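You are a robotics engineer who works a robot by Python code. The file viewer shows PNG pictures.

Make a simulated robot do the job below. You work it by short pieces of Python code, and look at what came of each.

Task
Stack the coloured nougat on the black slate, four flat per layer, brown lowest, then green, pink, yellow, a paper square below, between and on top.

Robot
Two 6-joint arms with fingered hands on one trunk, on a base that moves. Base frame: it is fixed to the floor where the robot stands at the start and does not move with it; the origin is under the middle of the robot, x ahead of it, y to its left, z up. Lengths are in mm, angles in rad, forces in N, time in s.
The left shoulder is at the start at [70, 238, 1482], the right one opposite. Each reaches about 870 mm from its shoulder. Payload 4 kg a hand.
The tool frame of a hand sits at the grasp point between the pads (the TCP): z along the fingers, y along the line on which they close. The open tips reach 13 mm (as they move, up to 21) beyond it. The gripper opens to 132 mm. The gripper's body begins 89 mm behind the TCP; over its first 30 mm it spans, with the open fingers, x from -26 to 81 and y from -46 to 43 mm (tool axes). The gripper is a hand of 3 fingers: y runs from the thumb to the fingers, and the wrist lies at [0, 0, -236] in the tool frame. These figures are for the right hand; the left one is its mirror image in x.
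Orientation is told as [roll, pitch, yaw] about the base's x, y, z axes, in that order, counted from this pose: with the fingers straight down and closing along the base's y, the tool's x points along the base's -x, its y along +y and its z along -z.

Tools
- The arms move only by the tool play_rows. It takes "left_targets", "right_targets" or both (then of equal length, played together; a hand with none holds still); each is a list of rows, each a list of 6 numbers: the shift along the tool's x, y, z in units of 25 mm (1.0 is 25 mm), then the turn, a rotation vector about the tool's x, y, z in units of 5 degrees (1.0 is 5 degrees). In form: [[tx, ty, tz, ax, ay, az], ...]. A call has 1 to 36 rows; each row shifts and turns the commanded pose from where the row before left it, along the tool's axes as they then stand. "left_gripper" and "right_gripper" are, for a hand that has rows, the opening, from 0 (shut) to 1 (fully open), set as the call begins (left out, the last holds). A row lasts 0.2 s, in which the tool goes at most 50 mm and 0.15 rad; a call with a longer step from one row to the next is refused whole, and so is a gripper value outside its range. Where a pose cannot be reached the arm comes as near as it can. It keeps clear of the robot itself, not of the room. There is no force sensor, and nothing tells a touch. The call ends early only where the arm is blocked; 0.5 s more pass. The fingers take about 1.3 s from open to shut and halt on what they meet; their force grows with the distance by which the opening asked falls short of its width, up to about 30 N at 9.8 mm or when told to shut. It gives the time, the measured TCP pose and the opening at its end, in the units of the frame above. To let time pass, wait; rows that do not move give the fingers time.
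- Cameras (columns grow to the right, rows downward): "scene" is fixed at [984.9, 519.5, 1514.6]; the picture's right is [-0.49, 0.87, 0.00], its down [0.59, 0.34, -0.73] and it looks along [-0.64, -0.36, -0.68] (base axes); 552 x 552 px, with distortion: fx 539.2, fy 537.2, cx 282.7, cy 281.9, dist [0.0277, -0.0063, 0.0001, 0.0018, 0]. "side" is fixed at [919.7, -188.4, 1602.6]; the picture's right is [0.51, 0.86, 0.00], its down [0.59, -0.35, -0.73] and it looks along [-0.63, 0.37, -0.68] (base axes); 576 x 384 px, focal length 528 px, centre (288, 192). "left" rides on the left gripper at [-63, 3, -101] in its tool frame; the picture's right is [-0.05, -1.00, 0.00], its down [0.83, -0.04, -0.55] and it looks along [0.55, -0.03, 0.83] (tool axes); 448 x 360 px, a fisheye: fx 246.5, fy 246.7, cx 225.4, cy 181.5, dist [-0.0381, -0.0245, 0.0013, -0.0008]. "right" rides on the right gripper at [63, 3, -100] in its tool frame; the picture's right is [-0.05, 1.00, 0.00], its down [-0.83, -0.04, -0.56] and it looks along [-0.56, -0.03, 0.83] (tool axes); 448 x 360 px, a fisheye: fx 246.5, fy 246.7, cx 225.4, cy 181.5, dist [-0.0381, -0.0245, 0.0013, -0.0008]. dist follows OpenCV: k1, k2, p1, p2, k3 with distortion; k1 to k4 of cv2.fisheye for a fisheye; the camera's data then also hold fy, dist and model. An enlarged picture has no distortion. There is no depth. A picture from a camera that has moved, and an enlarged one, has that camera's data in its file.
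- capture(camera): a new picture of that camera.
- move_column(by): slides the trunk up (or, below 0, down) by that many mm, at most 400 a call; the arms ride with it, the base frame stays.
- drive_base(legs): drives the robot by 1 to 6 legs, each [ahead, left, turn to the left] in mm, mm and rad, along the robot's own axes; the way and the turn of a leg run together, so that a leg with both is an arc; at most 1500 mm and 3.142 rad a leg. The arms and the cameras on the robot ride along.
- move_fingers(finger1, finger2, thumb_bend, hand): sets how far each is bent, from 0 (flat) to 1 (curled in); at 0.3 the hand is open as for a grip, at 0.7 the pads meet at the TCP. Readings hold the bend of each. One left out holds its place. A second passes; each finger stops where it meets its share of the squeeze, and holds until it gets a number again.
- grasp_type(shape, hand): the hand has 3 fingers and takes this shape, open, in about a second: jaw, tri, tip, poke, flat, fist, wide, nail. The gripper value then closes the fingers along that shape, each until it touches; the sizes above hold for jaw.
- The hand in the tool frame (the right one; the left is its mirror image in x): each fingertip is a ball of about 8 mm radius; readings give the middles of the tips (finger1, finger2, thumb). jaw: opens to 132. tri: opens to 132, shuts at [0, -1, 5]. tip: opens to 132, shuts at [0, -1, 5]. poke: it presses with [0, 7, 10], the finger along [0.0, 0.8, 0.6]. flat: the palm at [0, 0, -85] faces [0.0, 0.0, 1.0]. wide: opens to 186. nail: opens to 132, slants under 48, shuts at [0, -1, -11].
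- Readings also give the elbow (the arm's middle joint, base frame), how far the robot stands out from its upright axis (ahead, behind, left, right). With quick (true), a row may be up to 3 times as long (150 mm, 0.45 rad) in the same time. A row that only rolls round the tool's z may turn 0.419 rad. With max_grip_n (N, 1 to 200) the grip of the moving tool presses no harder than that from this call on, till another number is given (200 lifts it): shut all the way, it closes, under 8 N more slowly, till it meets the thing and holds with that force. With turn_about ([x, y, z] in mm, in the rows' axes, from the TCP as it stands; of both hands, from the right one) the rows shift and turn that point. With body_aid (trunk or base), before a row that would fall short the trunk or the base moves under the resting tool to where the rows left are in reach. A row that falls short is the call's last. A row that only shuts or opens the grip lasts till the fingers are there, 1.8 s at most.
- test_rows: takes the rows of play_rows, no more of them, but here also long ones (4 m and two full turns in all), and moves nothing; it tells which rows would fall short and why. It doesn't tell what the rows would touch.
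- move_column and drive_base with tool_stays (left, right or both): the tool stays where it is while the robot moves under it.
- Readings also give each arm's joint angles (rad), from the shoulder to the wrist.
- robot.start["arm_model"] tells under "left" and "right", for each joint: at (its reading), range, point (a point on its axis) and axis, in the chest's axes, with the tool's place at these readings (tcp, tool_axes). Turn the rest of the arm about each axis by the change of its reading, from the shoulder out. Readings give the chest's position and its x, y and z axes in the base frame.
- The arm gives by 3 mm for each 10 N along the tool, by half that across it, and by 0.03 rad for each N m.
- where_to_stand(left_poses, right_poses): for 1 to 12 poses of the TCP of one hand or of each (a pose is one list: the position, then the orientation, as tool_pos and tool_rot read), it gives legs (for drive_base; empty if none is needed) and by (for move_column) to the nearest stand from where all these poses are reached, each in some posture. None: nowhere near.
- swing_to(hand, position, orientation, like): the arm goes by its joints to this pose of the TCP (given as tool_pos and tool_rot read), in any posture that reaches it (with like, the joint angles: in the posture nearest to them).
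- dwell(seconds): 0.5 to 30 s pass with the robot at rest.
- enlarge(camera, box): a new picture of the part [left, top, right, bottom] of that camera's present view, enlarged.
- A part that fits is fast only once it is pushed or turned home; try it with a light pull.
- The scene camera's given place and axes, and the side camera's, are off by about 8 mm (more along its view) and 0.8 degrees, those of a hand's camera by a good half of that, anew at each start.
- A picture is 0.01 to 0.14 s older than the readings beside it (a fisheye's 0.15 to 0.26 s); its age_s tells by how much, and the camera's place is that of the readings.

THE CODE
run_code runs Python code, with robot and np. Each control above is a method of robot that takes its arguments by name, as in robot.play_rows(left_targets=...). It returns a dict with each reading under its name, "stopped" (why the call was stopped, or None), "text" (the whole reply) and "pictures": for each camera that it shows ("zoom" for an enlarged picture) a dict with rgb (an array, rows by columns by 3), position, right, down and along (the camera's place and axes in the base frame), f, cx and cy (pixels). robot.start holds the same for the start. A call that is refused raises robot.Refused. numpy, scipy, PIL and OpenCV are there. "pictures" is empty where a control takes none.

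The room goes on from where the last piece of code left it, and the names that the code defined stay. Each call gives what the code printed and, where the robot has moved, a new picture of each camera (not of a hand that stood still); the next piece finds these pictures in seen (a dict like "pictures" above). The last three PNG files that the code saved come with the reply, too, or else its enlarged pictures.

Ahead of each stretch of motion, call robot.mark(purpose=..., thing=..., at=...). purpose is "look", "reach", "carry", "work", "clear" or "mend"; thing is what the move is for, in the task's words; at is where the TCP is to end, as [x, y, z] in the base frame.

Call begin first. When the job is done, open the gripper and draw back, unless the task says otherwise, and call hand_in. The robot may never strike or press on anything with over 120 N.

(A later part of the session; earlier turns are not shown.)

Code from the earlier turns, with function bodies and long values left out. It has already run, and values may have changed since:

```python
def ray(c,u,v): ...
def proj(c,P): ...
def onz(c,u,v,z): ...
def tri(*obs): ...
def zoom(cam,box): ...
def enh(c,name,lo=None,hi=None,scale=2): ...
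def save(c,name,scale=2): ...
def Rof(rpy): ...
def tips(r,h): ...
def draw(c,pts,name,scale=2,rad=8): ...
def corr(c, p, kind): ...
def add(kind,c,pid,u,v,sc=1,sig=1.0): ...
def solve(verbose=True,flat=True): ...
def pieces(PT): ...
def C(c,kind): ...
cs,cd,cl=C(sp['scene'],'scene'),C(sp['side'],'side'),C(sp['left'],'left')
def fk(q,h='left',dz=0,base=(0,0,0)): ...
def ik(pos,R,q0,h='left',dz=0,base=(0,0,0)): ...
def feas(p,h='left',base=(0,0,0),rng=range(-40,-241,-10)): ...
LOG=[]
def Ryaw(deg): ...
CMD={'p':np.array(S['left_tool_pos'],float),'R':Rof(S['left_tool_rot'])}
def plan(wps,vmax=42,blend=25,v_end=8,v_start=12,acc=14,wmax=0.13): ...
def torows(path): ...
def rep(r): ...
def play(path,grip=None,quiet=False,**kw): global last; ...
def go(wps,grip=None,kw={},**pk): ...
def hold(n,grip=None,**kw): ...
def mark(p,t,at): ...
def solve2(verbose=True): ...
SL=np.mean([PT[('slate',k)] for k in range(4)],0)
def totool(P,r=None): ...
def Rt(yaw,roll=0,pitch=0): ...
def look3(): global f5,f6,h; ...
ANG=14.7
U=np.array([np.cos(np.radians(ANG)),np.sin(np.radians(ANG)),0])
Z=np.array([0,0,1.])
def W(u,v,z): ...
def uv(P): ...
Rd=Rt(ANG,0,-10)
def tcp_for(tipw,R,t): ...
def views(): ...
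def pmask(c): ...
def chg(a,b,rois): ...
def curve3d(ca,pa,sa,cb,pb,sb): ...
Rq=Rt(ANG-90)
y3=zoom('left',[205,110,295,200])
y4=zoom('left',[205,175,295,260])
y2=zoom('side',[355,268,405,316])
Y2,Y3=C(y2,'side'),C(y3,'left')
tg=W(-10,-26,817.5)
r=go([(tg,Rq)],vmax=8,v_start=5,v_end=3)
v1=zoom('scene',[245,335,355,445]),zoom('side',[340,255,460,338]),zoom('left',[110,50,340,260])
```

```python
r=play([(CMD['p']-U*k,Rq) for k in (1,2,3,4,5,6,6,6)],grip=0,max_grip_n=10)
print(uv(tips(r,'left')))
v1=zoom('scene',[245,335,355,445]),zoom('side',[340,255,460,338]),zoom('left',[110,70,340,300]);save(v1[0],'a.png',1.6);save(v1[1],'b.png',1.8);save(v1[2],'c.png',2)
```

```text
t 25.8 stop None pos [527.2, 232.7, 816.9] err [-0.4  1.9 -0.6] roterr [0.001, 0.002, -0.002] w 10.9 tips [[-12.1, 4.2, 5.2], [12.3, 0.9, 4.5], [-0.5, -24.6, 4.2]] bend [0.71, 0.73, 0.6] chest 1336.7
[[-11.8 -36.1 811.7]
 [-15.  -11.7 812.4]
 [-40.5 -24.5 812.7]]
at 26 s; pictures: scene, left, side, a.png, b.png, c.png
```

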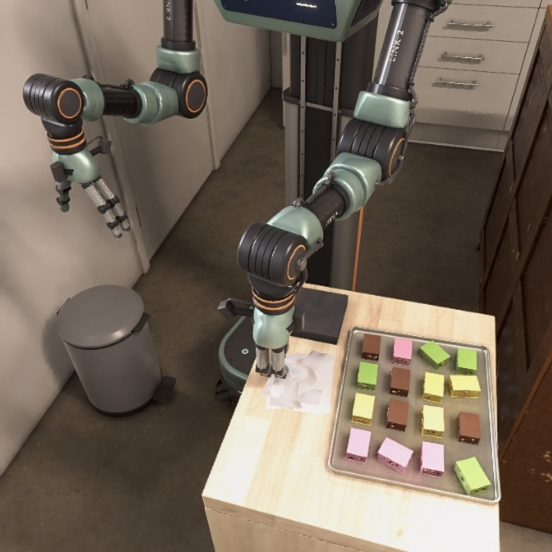

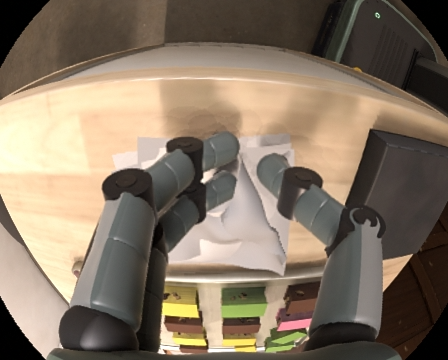

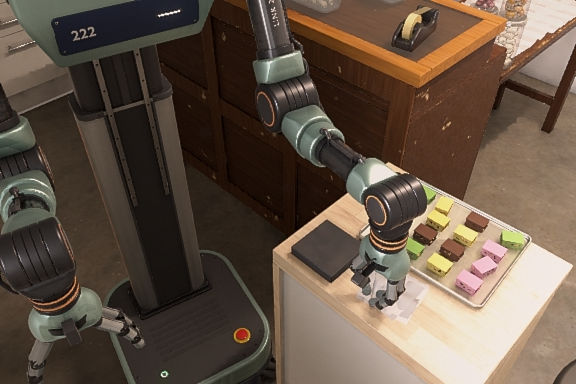

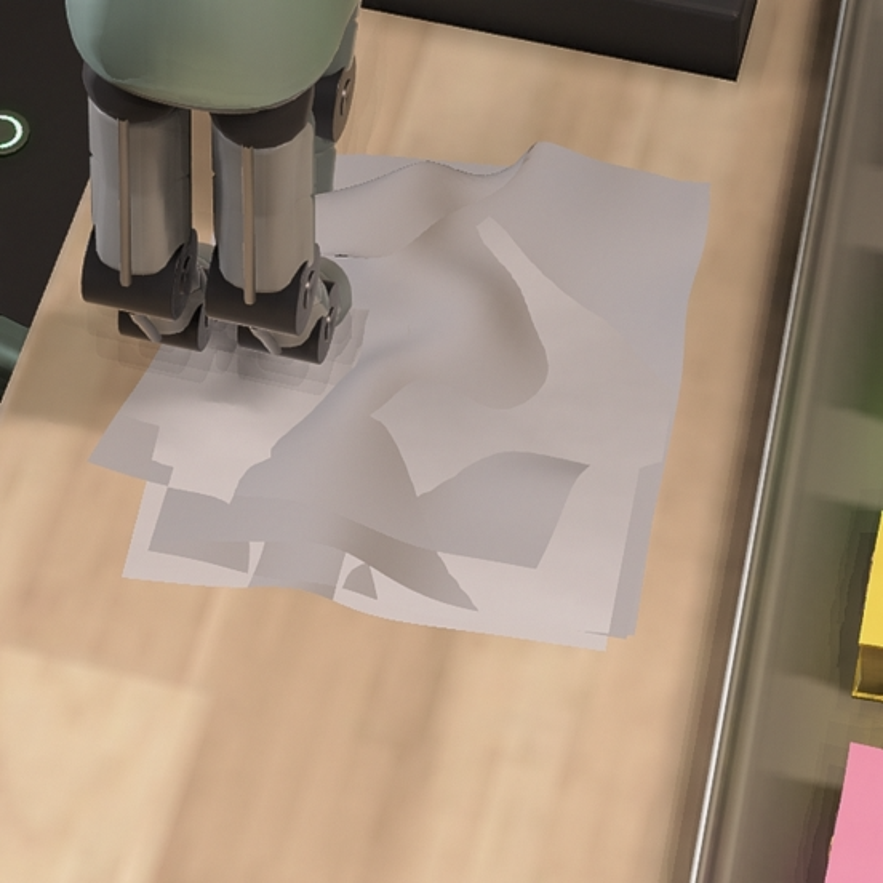

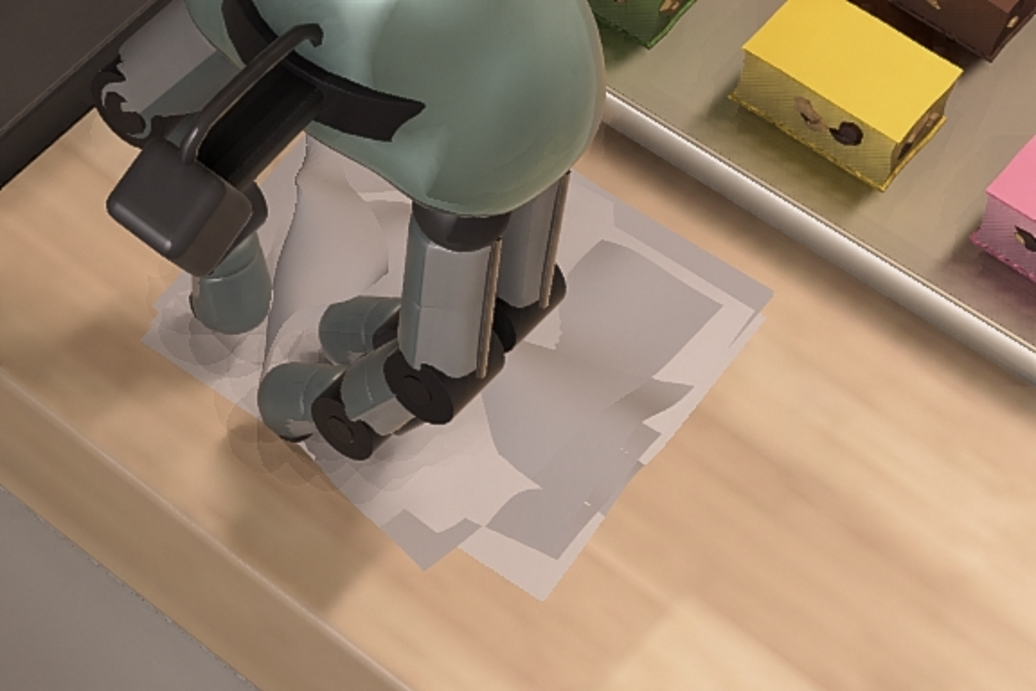

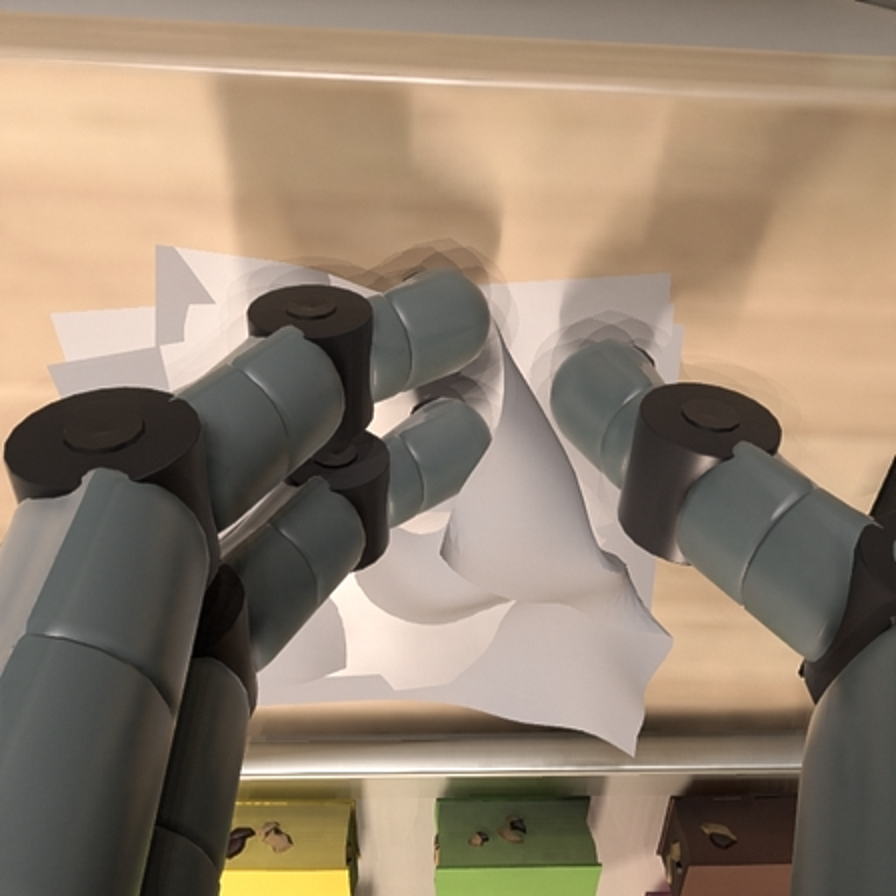

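```python
r=robot.dwell(seconds=0.5);rep(r)
```

```text
t 27.1 stop None pos [527.3, 232.8, 817.2] err [-0.3  2.  -0.3] roterr [0.001, 0.002, -0.002] w 5.3 tips [[-12.8, -1.6, 3.3], [11.8, -3.2, 3.1], [0.0, -17.6, 2.0]] bend [0.74, 0.75, 0.63] chest 1336.7
at 27 s; pictures: scene, left, side
```

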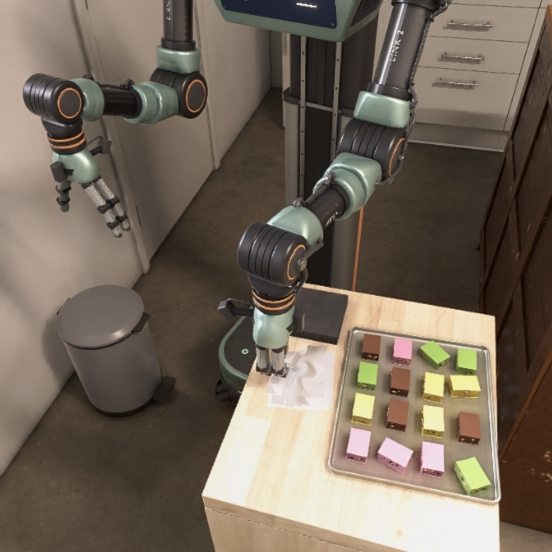

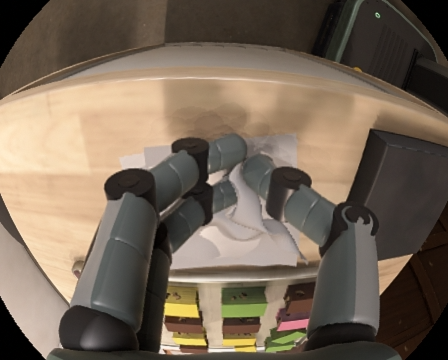

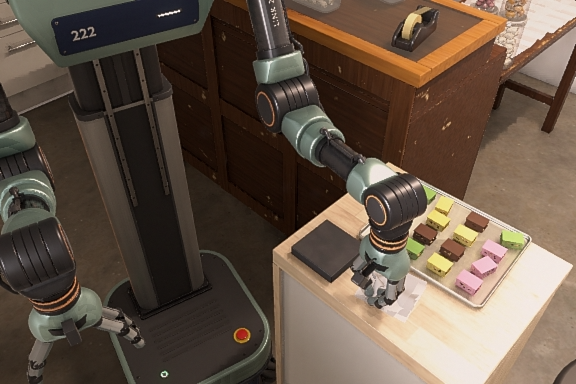

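```python
v1=zoom('left',[140,90,340,290]);save(v1,'d.png',1.6)
mark('carry','paper square',CMD['p']+Z*35)
r=go([(CMD['p']+Z*35,Rq)],vmax=8,v_start=4,v_end=4)
v1=zoom('scene',[245,325,355,435]),zoom('side',[335,245,455,328]),zoom('left',[110,70,340,300]);save(v1[0],'a.png',1.6);save(v1[1],'b.png',1.8);save(v1[2],'c.png',2)
```

```text
t 28.6 stop None pos [529.5, 232.5, 850.2] err [ 1.9  1.7 -2.3] roterr [0.001, 0.002, -0.002] w 5.2 tips [[-12.8, -1.6, 3.3], [11.8, -3.2, 3.1], [0.0, -17.6, 2.0]] bend [0.74, 0.75, 0.63] chest 1336.7
at 29 s; pictures: scene, left, side, a.png, b.png, c.png
```

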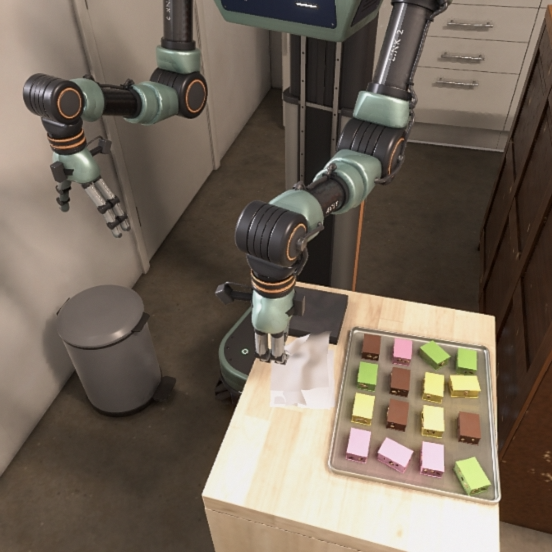

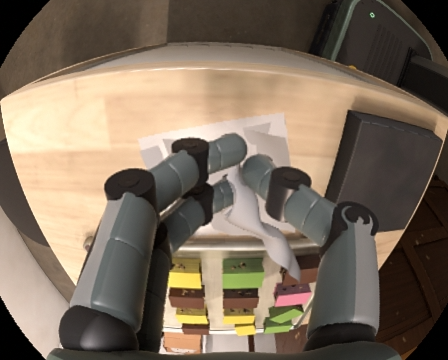

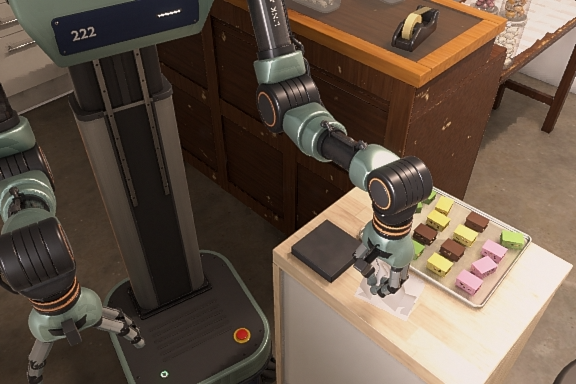

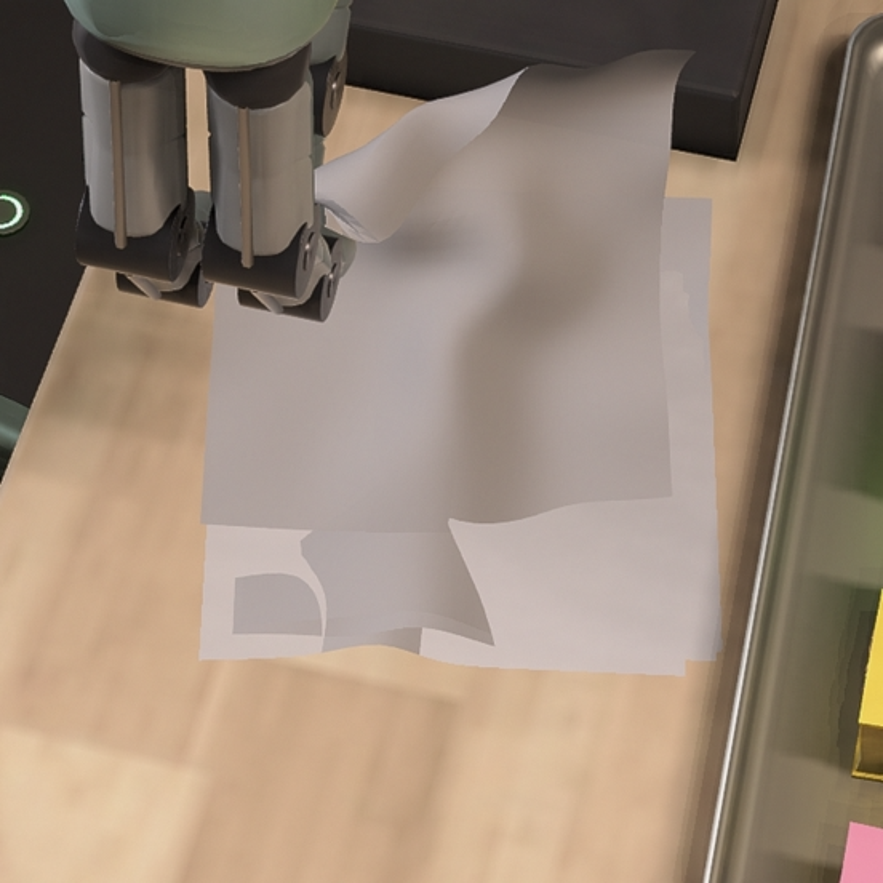

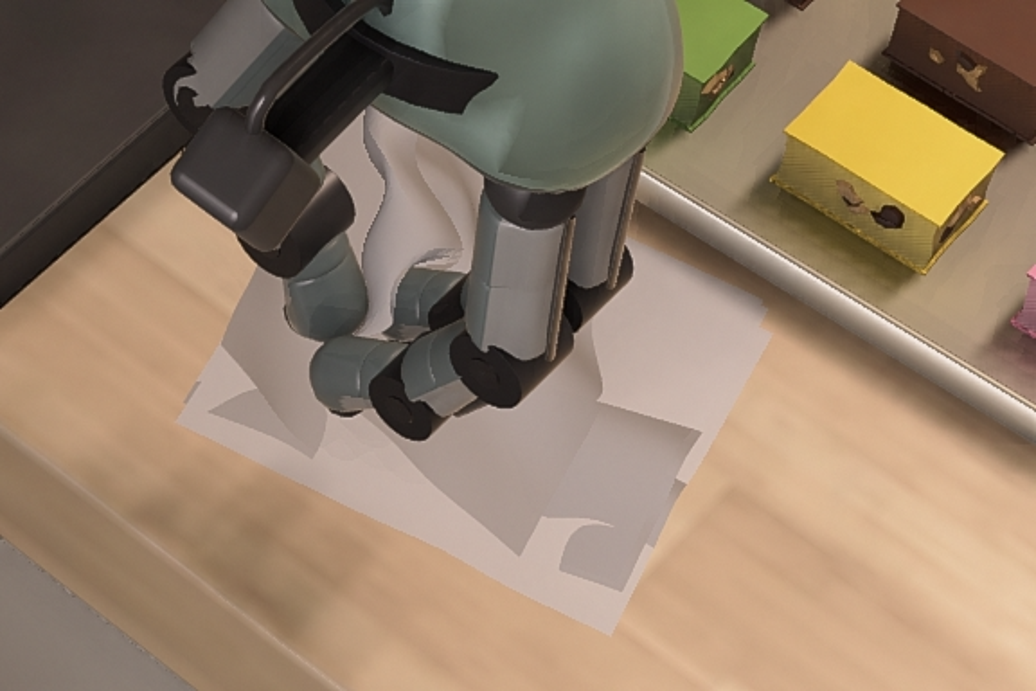

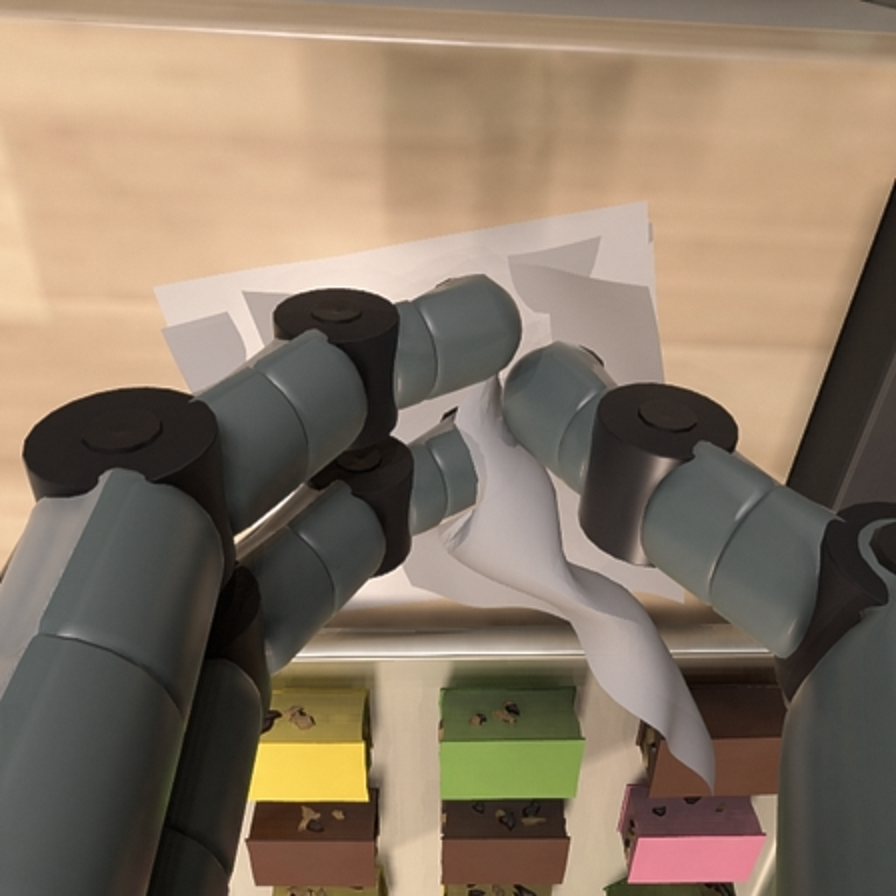

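```python
print(uv(SL),uv(CMD['p']))
tg=W(-165,-28,885)
print(ik(tg,Rt(ANG-80),last['left_joint angles'],dz=-145))
```

```text
[-154.7    1.8  820.1] [-16.  -26.  852.5]
(array([-0. , -0.2,  0. ,  2. , -0.3, -2. ,  0.3]), np.float64(1.2381795451111122e-12), array([  83.5,  164.8, 1024.1]))
at 29 s; pictures: none, as the robot has not moved
```

```python
Rq2=Rt(ANG-100)
mark('carry','paper square',W(-175,-28,835))
r=go([(CMD['p']+Z*25,Rq),(W(-110,-28,884),Rq2)],vmax=22,v_start=6,v_end=6,blend=15)
v1=zoom('scene',[245,265,375,395]),zoom('side',[290,205,440,325]),zoom('left',[90,70,360,340]);save(v1[0],'a.png',1.6);save(v1[1],'b.png',1.8);save(v1[2],'c.png',2)
```

```text
t 30.4 stop None pos [436.7, 206.1, 881.6] err [-0.5  1.1 -2.4] roterr [0.004, -0.001, -0.001] w 5.2 tips [[-12.8, -1.6, 3.3], [11.8, -3.2, 3.1], [0.0, -17.6, 2.0]] bend [0.74, 0.75, 0.63] chest 1336.9
at 30 s; pictures: scene, left, side, a.png, b.png, c.png
```

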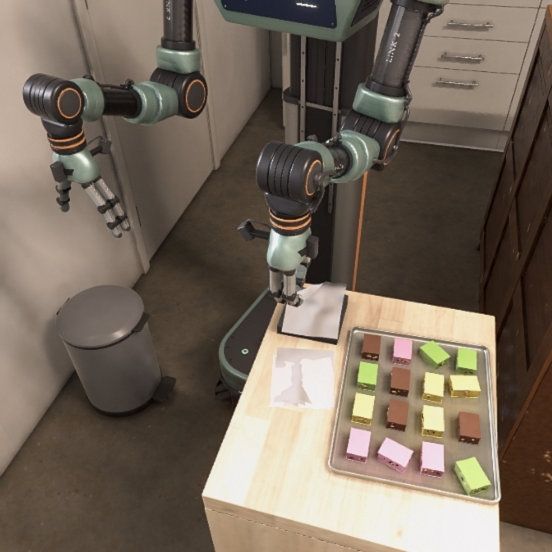

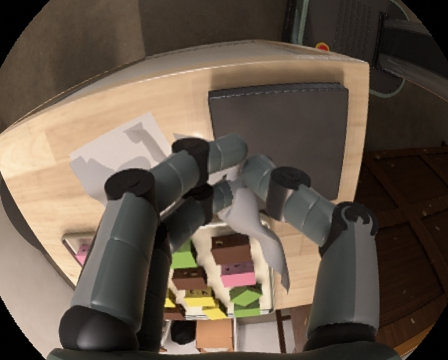

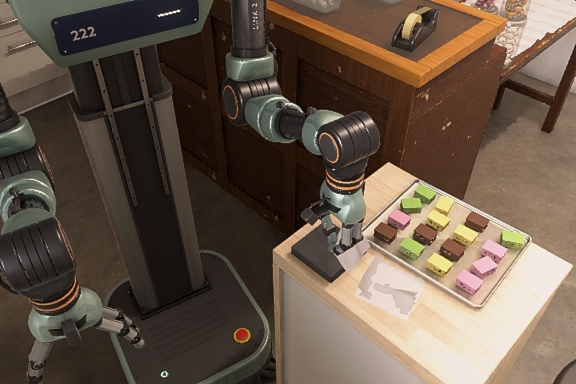

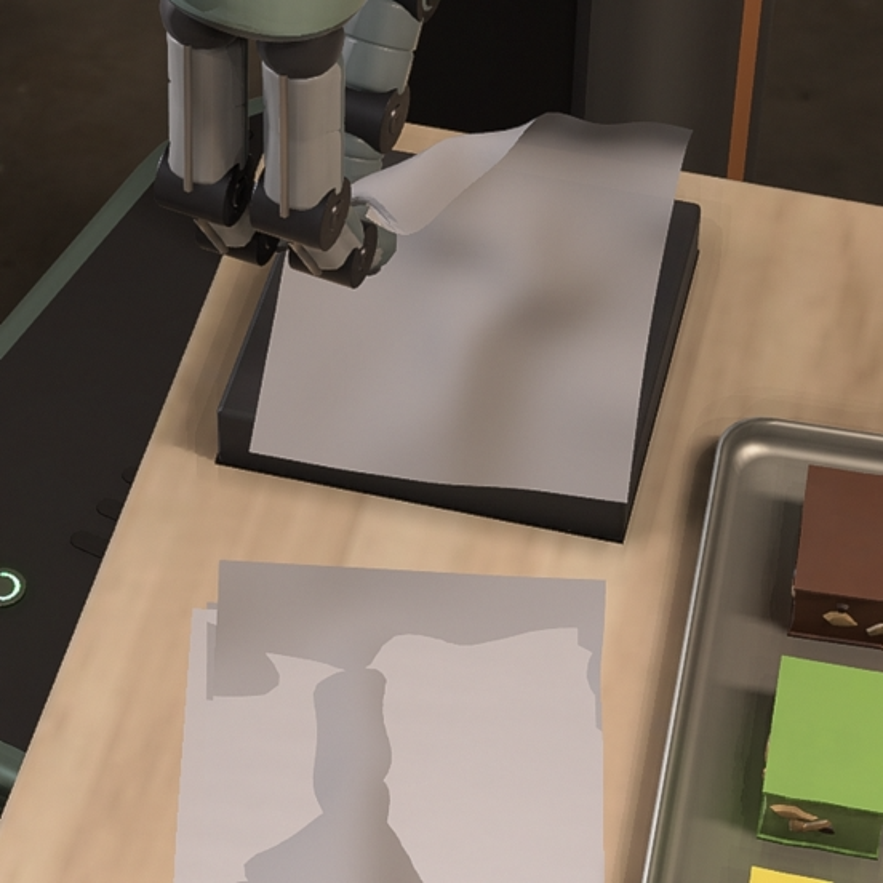

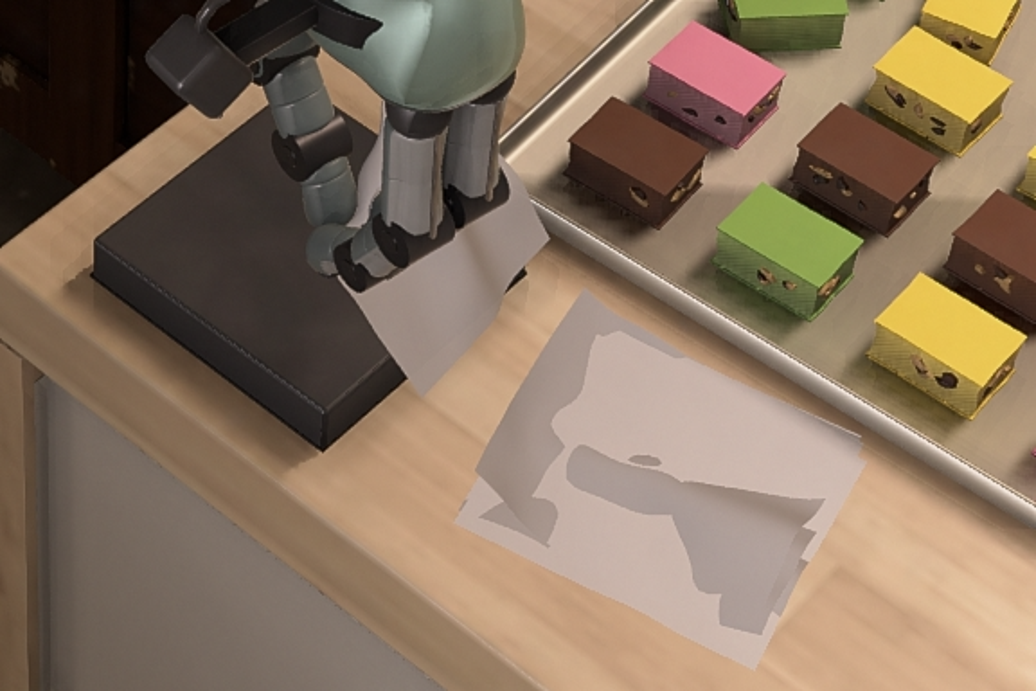

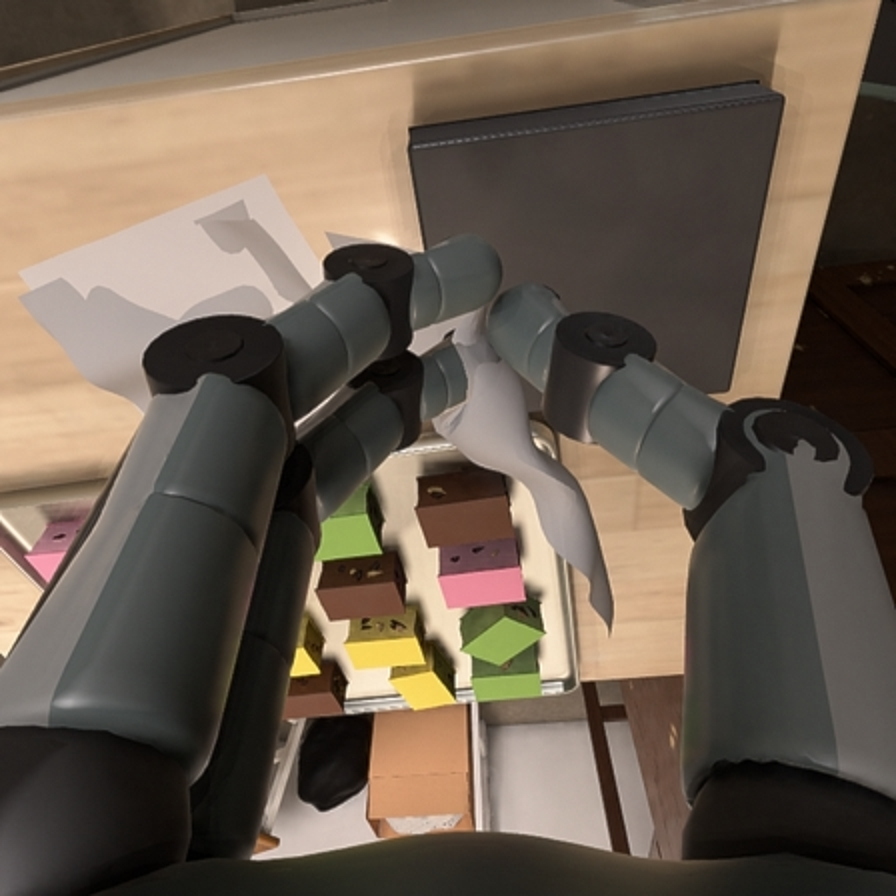

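```python
def t2(ps,pd,sa=1.6,sb=1.8,ph=None,sc=2):
    ob=[]
    if ps: ob.append((C(v1[0],'scene'),ps[0]/sa,ps[1]/sa))
    if pd: ob.append((C(v1[1],'side'),pd[0]/sb,pd[1]/sb))
    if ph: ob.append((C(v1[2],'left'),ph[0]/sc,ph[1]/sc))
    P,e=tri(*ob);print(uv(P),e);return uv(P)
t2((249,450),(421,396),ph=(326,232));t2((627,503),(550,240));t2((692,131),None,ph=(611,632));t2((408,234),None,ph=(433,421))
print('flap');t2((219,561),(476,470));t2((605,581),(585,290));t2((192,609),(454,524))
print(uv(tips(last,'left')))
y1=zoom('scene',[280,275,350,320]);enh(y1,'a.png',90,215,2)
y3=zoom('left',[195,160,305,290]);enh(y3,'c.png',80,215,2.2)
```

```text
[-77.6 -34.6 837.7] [np.float64(0.2), np.float64(0.3), np.float64(0.3)]
[-95.9  55.4 823.4] [np.float64(0.2), np.float64(0.2)]
[-142.2   57.1  904.3] [np.float64(1.5), np.float64(1.5)]
[-105.6   -4.9  888.8] [np.float64(3.1), np.float64(3.1)]
flap
[-53.4 -35.6 823.4] [np.float64(0.0), np.float64(0.0)]
[-78.6  53.9 813.5] [np.float64(0.3), np.float64(0.3)]
[-53.8 -43.2 802.4] [np.float64(0.2), np.float64(0.2)]
[[-114.   -39.1  878.2]
 [-111.3  -14.6  878.5]
 [-127.5  -23.7  879.6]]
at 30 s; pictures: a.png, c.png
```

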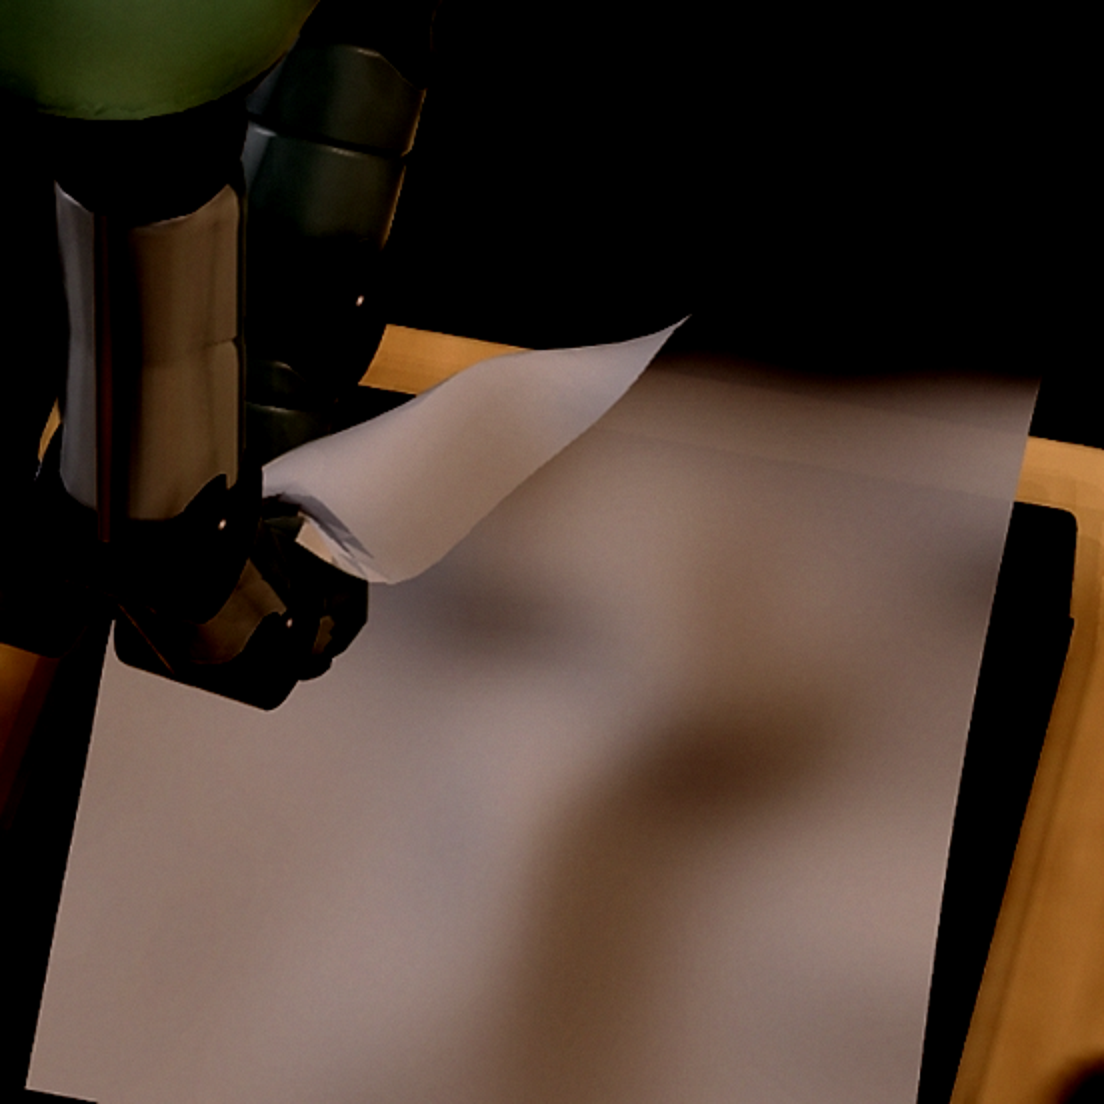

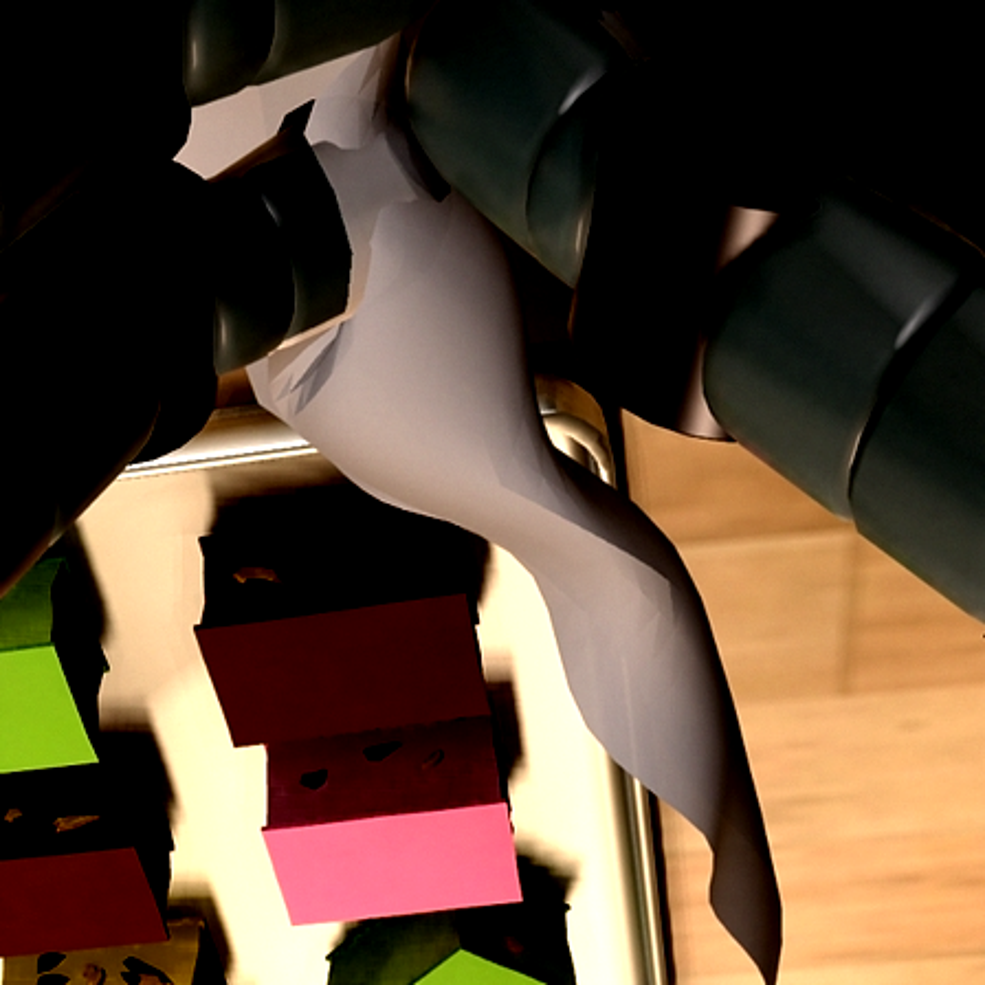

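```python
mark('carry','paper square',W(-158,-37,836))
r=go([(W(-136,-37,886),Rq2),(W(-150,-37,862),Rq2),(W(-158,-37,836),Rq2)],vmax=14,v_start=6,v_end=4,blend=14)
print(uv(tips(r,'left')))
def vslate(hb=[90,70,360,340]):
    global v1
    v1=zoom('scene',[262,255,367,360]),zoom('side',[275,200,395,290]),zoom('left',hb);save(v1[0],'a.png',1.6);save(v1[1],'b.png',1.8);save(v1[2],'c.png',2)
vslate()
```

```text
t 31.3 stop None pos [422.1, 197.2, 882.9] err [29.  13.1 46.9] roterr [0.004, 0.001, -0.001] w 5.2 tips [[-12.8, -1.6, 3.3], [11.8, -3.2, 3.1], [0.0, -17.6, 2.0]] bend [0.74, 0.75, 0.63] chest 1336.9
[[-130.4  -44.   879.6]
 [-127.7  -19.5  879.9]
 [-143.9  -28.6  880.9]]
at 32 s; pictures: scene, left, side, a.png, b.png, c.png
```

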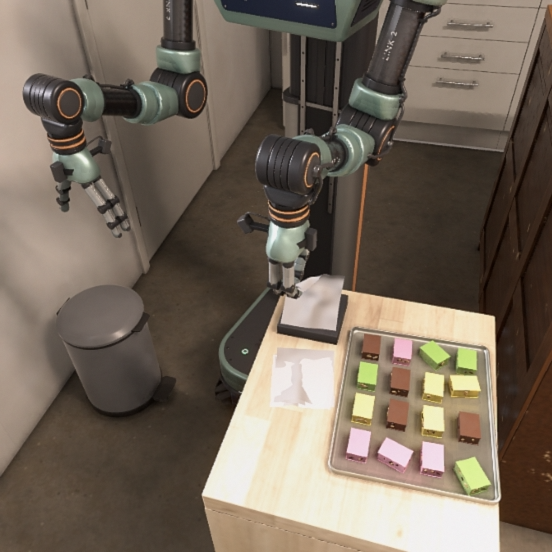

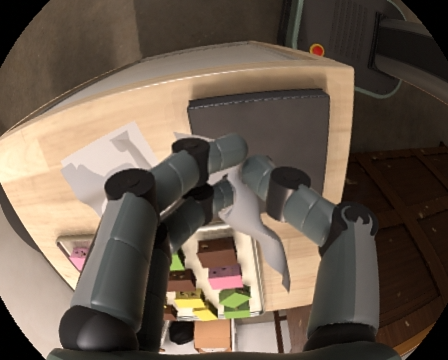

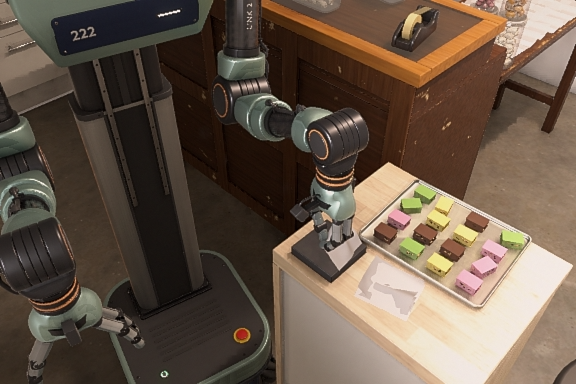

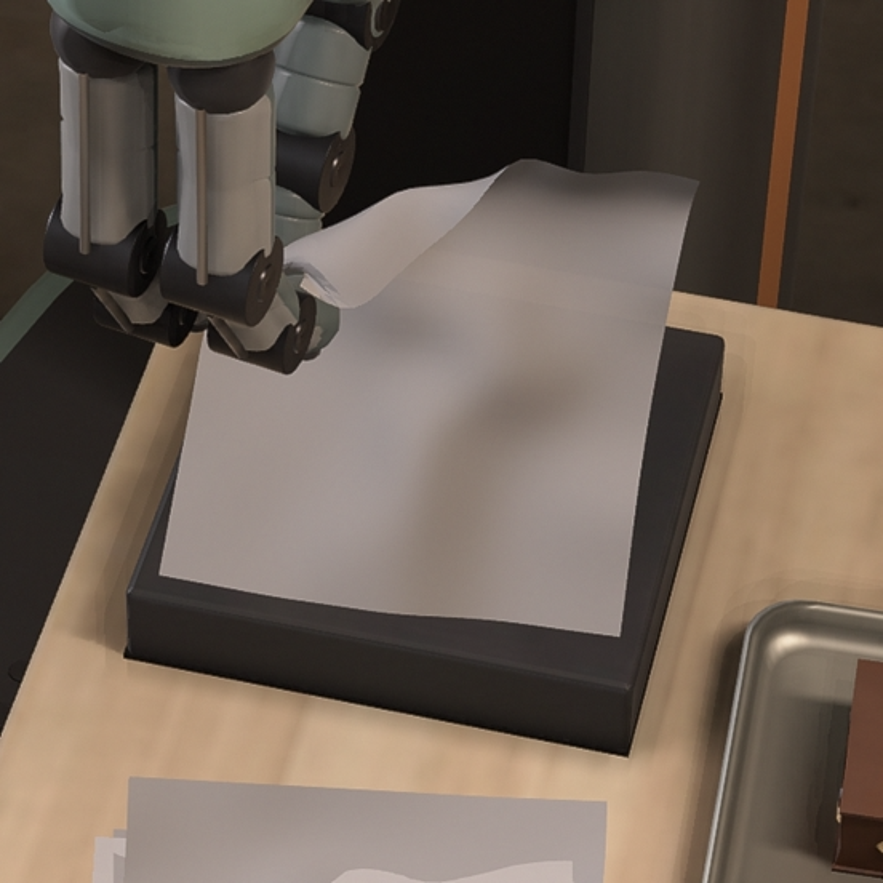

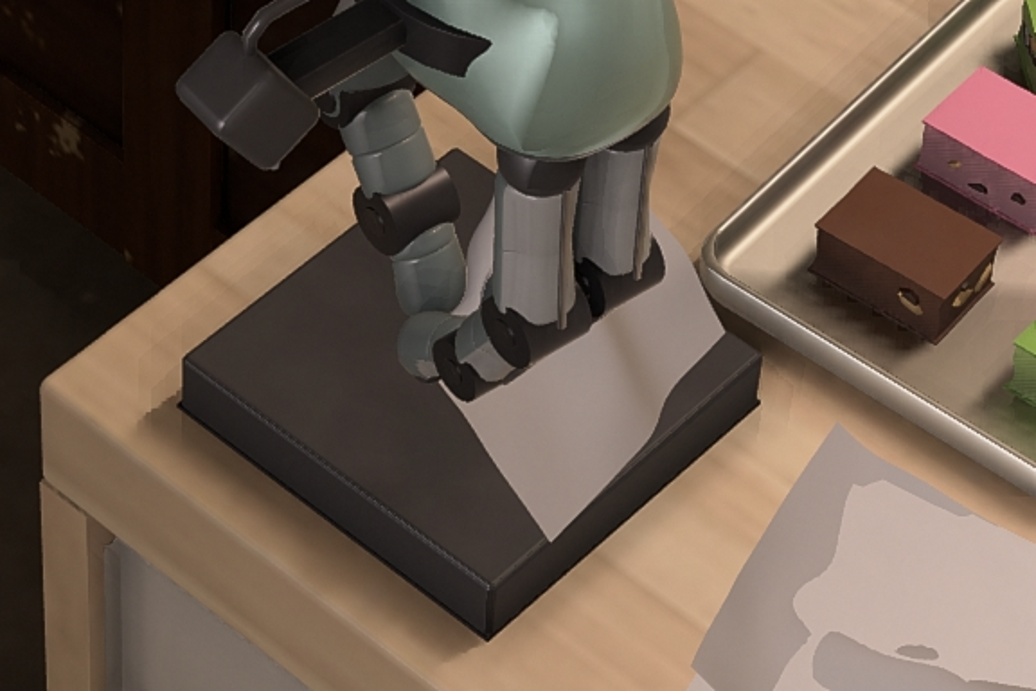

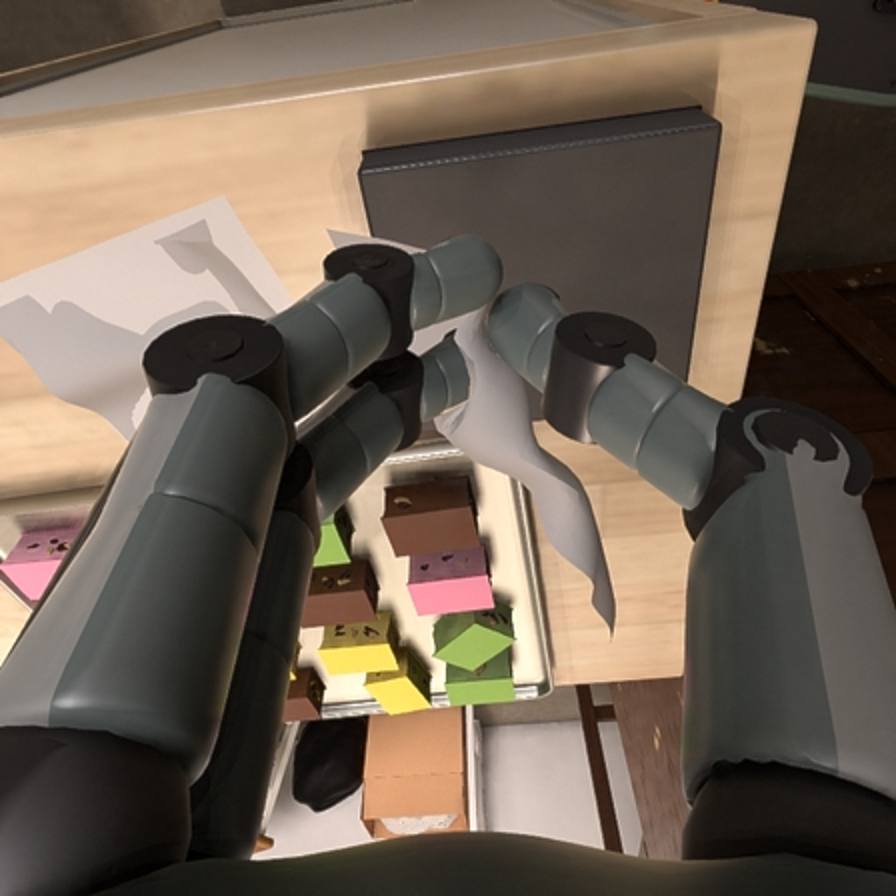

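```python
print(last['text'])
```

```text
time_s: 31.3
left_tool_pos: [422.1, 197.2, 882.9]
left_tool_rot: [-0.001, 0.004, -1.49]
left_gripper_width: 5.2
left_shape: jaw
left_bend: [0.74, 0.75, 0.63]
left_fingertips: [[-12.8, -1.6, 3.3], [11.8, -3.2, 3.1], [0.0, -17.6, 2.0]]
left_joint angles: [0.059, -0.173, 0.0, 1.92, -0.192, -1.972, 0.016]
left_elbow: [116.7, 181.6, 1023.0]
left hand out of reach, approached as far as the arm can: row 2 (row 2: the arm would meet the robot's body; short by 6.0 mm and 0.0 rad)
right_tool_pos: [432.5, -238.5, 886.5]
right_tool_rot: [-0.002, 0.001, 0.0]
right_gripper_width: 132.0
right_shape: jaw
right_bend: [0.3, 0.3, 0.3]
right_fingertips: [[12.6, 74.3, 5.1], [-12.7, 73.9, 4.9], [0.0, -74.5, 4.4]]
right_joint angles: [0.098, -0.002, 0.0, 1.899, -0.002, -1.997, -1.571]
right_elbow: [130.6, -237.0, 1021.5]
left joints allow a turn about the tool's z of: [2.967, -2.967]
trunk travel left (down, up): [-782.0, 158.0]
robot x, y, heading: [0.8, 3.5, 0.004]
stands out: [471.0, 235.0, 301.0, 323.0]
chest position: [1.9, 0.9, 1336.9]
chest axes: [[1.0, 0.0, -0.0018], [0.0, 1.0, 0.0002], [0.0018, -0.0002, 1.0]]
at 32 s; pictures: none, as the robot has not moved
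```

```python
CMD['p']=np.array(last['left_tool_pos'])-np.array([0,0.5,-1.5])
print('wall',[onz(cs,*p,0) for p in [(0,468),(147,272),(272,88)]])
print('base',[onz(cd,*p,200) for p in [(270,330),(262,365),(232,262),(130,384),(105,300)]])
def feas2(p,base,yaw=15):
    ok=[];q=np.array([0.2,0.3,0,1.5,0.3,-1.7,1.8])
    for dz in range(-20,-261,-20):
        q,e,el=ik(np.array(p,float),Ryaw(yaw),q,dz=dz,base=base)
        if e<0.5 and q[3]>0.3 and q[5]>-1.98 and q[1]>-0.03: ok.append(dz)
    return (max(ok),min(ok)) if ok else None
tests={'sl850':W(-177,-25,860),'sl900':W(-177,-25,915),'slL900':W(-177,29,915),'r3c3':[551.5,545.8,826],'r3c2':[554.5,492.7,826],'far':W(90,0,815),'r0c3':[365,485,860]}
for base in [(0,-55,0),(-10,-30,-.1),(-20,0,-.2),(-30,0,-.25),(-40,20,-.3),(-40,0,-.3)]:
    print(base,{k:feas2(p,base) for k,p in tests.items()})
```

```text
wall [array([ 716.8, -644. ,    0. ]), array([-177.7, -841.5,    0. ]), array([-1996.3, -1321.8,    -0. ])]
base [array([144.6, 211.1, 200. ]), array([232.8, 135.5, 200. ]), array([-150.1,  228.8,  200. ]), array([  95.8, -208.3,  200. ]), array([-216.6, -186.1,  200. ])]
(0, -55, 0) {'sl850': (-20, -160), 'sl900': (-20, -100), 'slL900': (-20, -120), 'r3c3': (-220, -260), 'r3c2': (-160, -260), 'far': (-140, -260), 'r0c3': (-20, -200)}
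(-10, -30, -0.1) {'sl850': (-20, -160), 'sl900': (-20, -100), 'slL900': (-20, -140), 'r3c3': (-180, -260), 'r3c2': (-120, -260), 'far': (-120, -260), 'r0c3': (-20, -140)}
(-20, 0, -0.2) {'sl850': (-20, -160), 'sl900': (-20, -100), 'slL900': (-20, -160), 'r3c3': (-120, -260), 'r3c2': (-80, -260), 'far': (-100, -260), 'r0c3': (-20, -100)}
(-30, 0, -0.25) {'sl850': (-20, -160), 'sl900': (-20, -120), 'slL900': (-20, -260), 'r3c3': (-140, -260), 'r3c2': (-80, -260), 'far': (-100, -260), 'r0c3': (-20, -80)}
(-40, 20, -0.3) {'sl850': (-20, -160), 'sl900': (-20, -120), 'slL900': (-20, -260), 'r3c3': (-120, -260), 'r3c2': (-80, -260), 'far': (-80, -260), 'r0c3': (-20, -80)}
(-40, 0, -0.3) {'sl850': (-20, -180), 'sl900': (-20, -140), 'slL900': (-20, -200), 'r3c3': (-140, -260), 'r3c2': (-100, -260), 'far': (-100, -260), 'r0c3': (-20, -80)}
at 32 s; pictures: none, as the robot has not moved
```

```python
def okpose(p,base,dz,yaw=15):
    q,e,el=ik(np.array(p,float),Ryaw(yaw),[0.1,0.5,0,1.6,0.5,-1.7,1.8],dz=dz,base=base)
    return e<0.5 and q[3]>0.3 and q[5]>-1.99 and q[1]>-0.06 and q[3]<2.45
ph={'green':[W(-177,-25,882),W(-177,29,882),[551.5,545.8,825],[365,485,825],[365,485,850],[377,436,865]],
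    'pink':[W(-177,-25,900),W(-177,29,900),[554.5,492.7,825],[573,446,825],[395,389,890]],
    'yellow':[W(-177,-25,917),W(-177,29,917),[413,495,825],[413,495,850],[496,474,825],W(30,0,815)]}
for base in [(-10,-20,-.1),(-10,-10,-.13),(-20,-10,-.15),(-10,0,-.16),(-20,0,-.2),(-30,-20,-.15),(-20,-25,-.1)]:
    print(base,{k:[dz for dz in range(-50,-181,-10) if all(okpose(p,base,dz) for p in ps)] for k,ps in ph.items()})
```

```text
(-10, -20, -0.1) {'green': [], 'pink': [-100, -110, -120], 'yellow': [-50, -60, -70, -80, -90, -100]}
(-10, -10, -0.13) {'green': [-130, -140], 'pink': [-90, -100, -110, -120], 'yellow': [-50, -60, -70, -80, -90, -100]}
(-20, -10, -0.15) {'green': [], 'pink': [-100, -110, -120], 'yellow': [-50, -60, -70, -80, -90, -100, -110]}
(-10, 0, -0.16) {'green': [-120, -130], 'pink': [-70, -80, -90, -100, -110, -120], 'yellow': [-50, -60, -70, -80, -90, -100]}
(-20, 0, -0.2) {'green': [-120], 'pink': [-80, -90, -100, -110, -120, -130], 'yellow': [-50, -60, -70, -80, -90, -100, -110]}
(-30, -20, -0.15) {'green': [], 'pink': [-120], 'yellow': [-50, -60, -70, -80, -90, -100, -110]}
(-20, -25, -0.1) {'green': [], 'pink': [-120], 'yellow': [-50, -60, -70, -80, -90, -100]}
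at 32 s; pictures: none, as the robot has not moved
```

```python
mark('carry','paper square',W(-158,-37,836))
r=robot.drive_base(legs=[[-10,0,-0.16]],tool_stays='left');print(r['stopped'],r['robot x, y, heading'],r['left_tool_pos'],r['left_tool_rot'])
r=robot.move_column(by=20,tool_stays='left');print(r['text']);last=r
vslate()
```

```text
None [-10.9, 2.2, -0.164] [423.2, 196.2, 883.6] [-0.002, 0.006, -1.488]
time_s: 34.4
left_tool_pos: [423.0, 196.4, 883.3]
left_tool_rot: [-0.003, 0.007, -1.49]
left_gripper_width: 5.1
left_shape: jaw
left_bend: [0.74, 0.75, 0.64]
left_fingertips: [[-12.8, -1.6, 3.3], [11.8, -3.2, 3.1], [0.1, -15.9, 2.2]]
left_joint angles: [-0.035, 0.103, 0.0, 1.972, 0.103, -1.937, 0.281]
left_elbow: [119.9, 251.5, 1035.5]
right_tool_pos: [379.5, -302.8, 907.1]
right_tool_rot: [-0.001, 0.0, -0.161]
right_gripper_width: 132.0
right_shape: jaw
right_bend: [0.3, 0.3, 0.3]
right_fingertips: [[12.6, 74.3, 5.1], [-12.7, 73.9, 4.9], [0.0, -74.5, 4.4]]
right_joint angles: [0.098, 0.0, 0.0, 1.902, -0.002, -2.0, -1.571]
right_elbow: [83.6, -254.2, 1040.5]
trunk travel left (down, up): [-802.0, 138.0]
robot x, y, heading: [-10.9, 2.2, -0.162]
stands out: [471.0, 252.0, 322.0, 323.0]
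chest position: [-6.7, -0.2, 1355.6]
chest axes: [[0.9873, -0.159, -0.0018], [0.159, 0.9873, -0.0002], [0.0018, -0.0001, 1.0]]
at 34 s; pictures: scene, right, side, a.png, b.png, c.png
```

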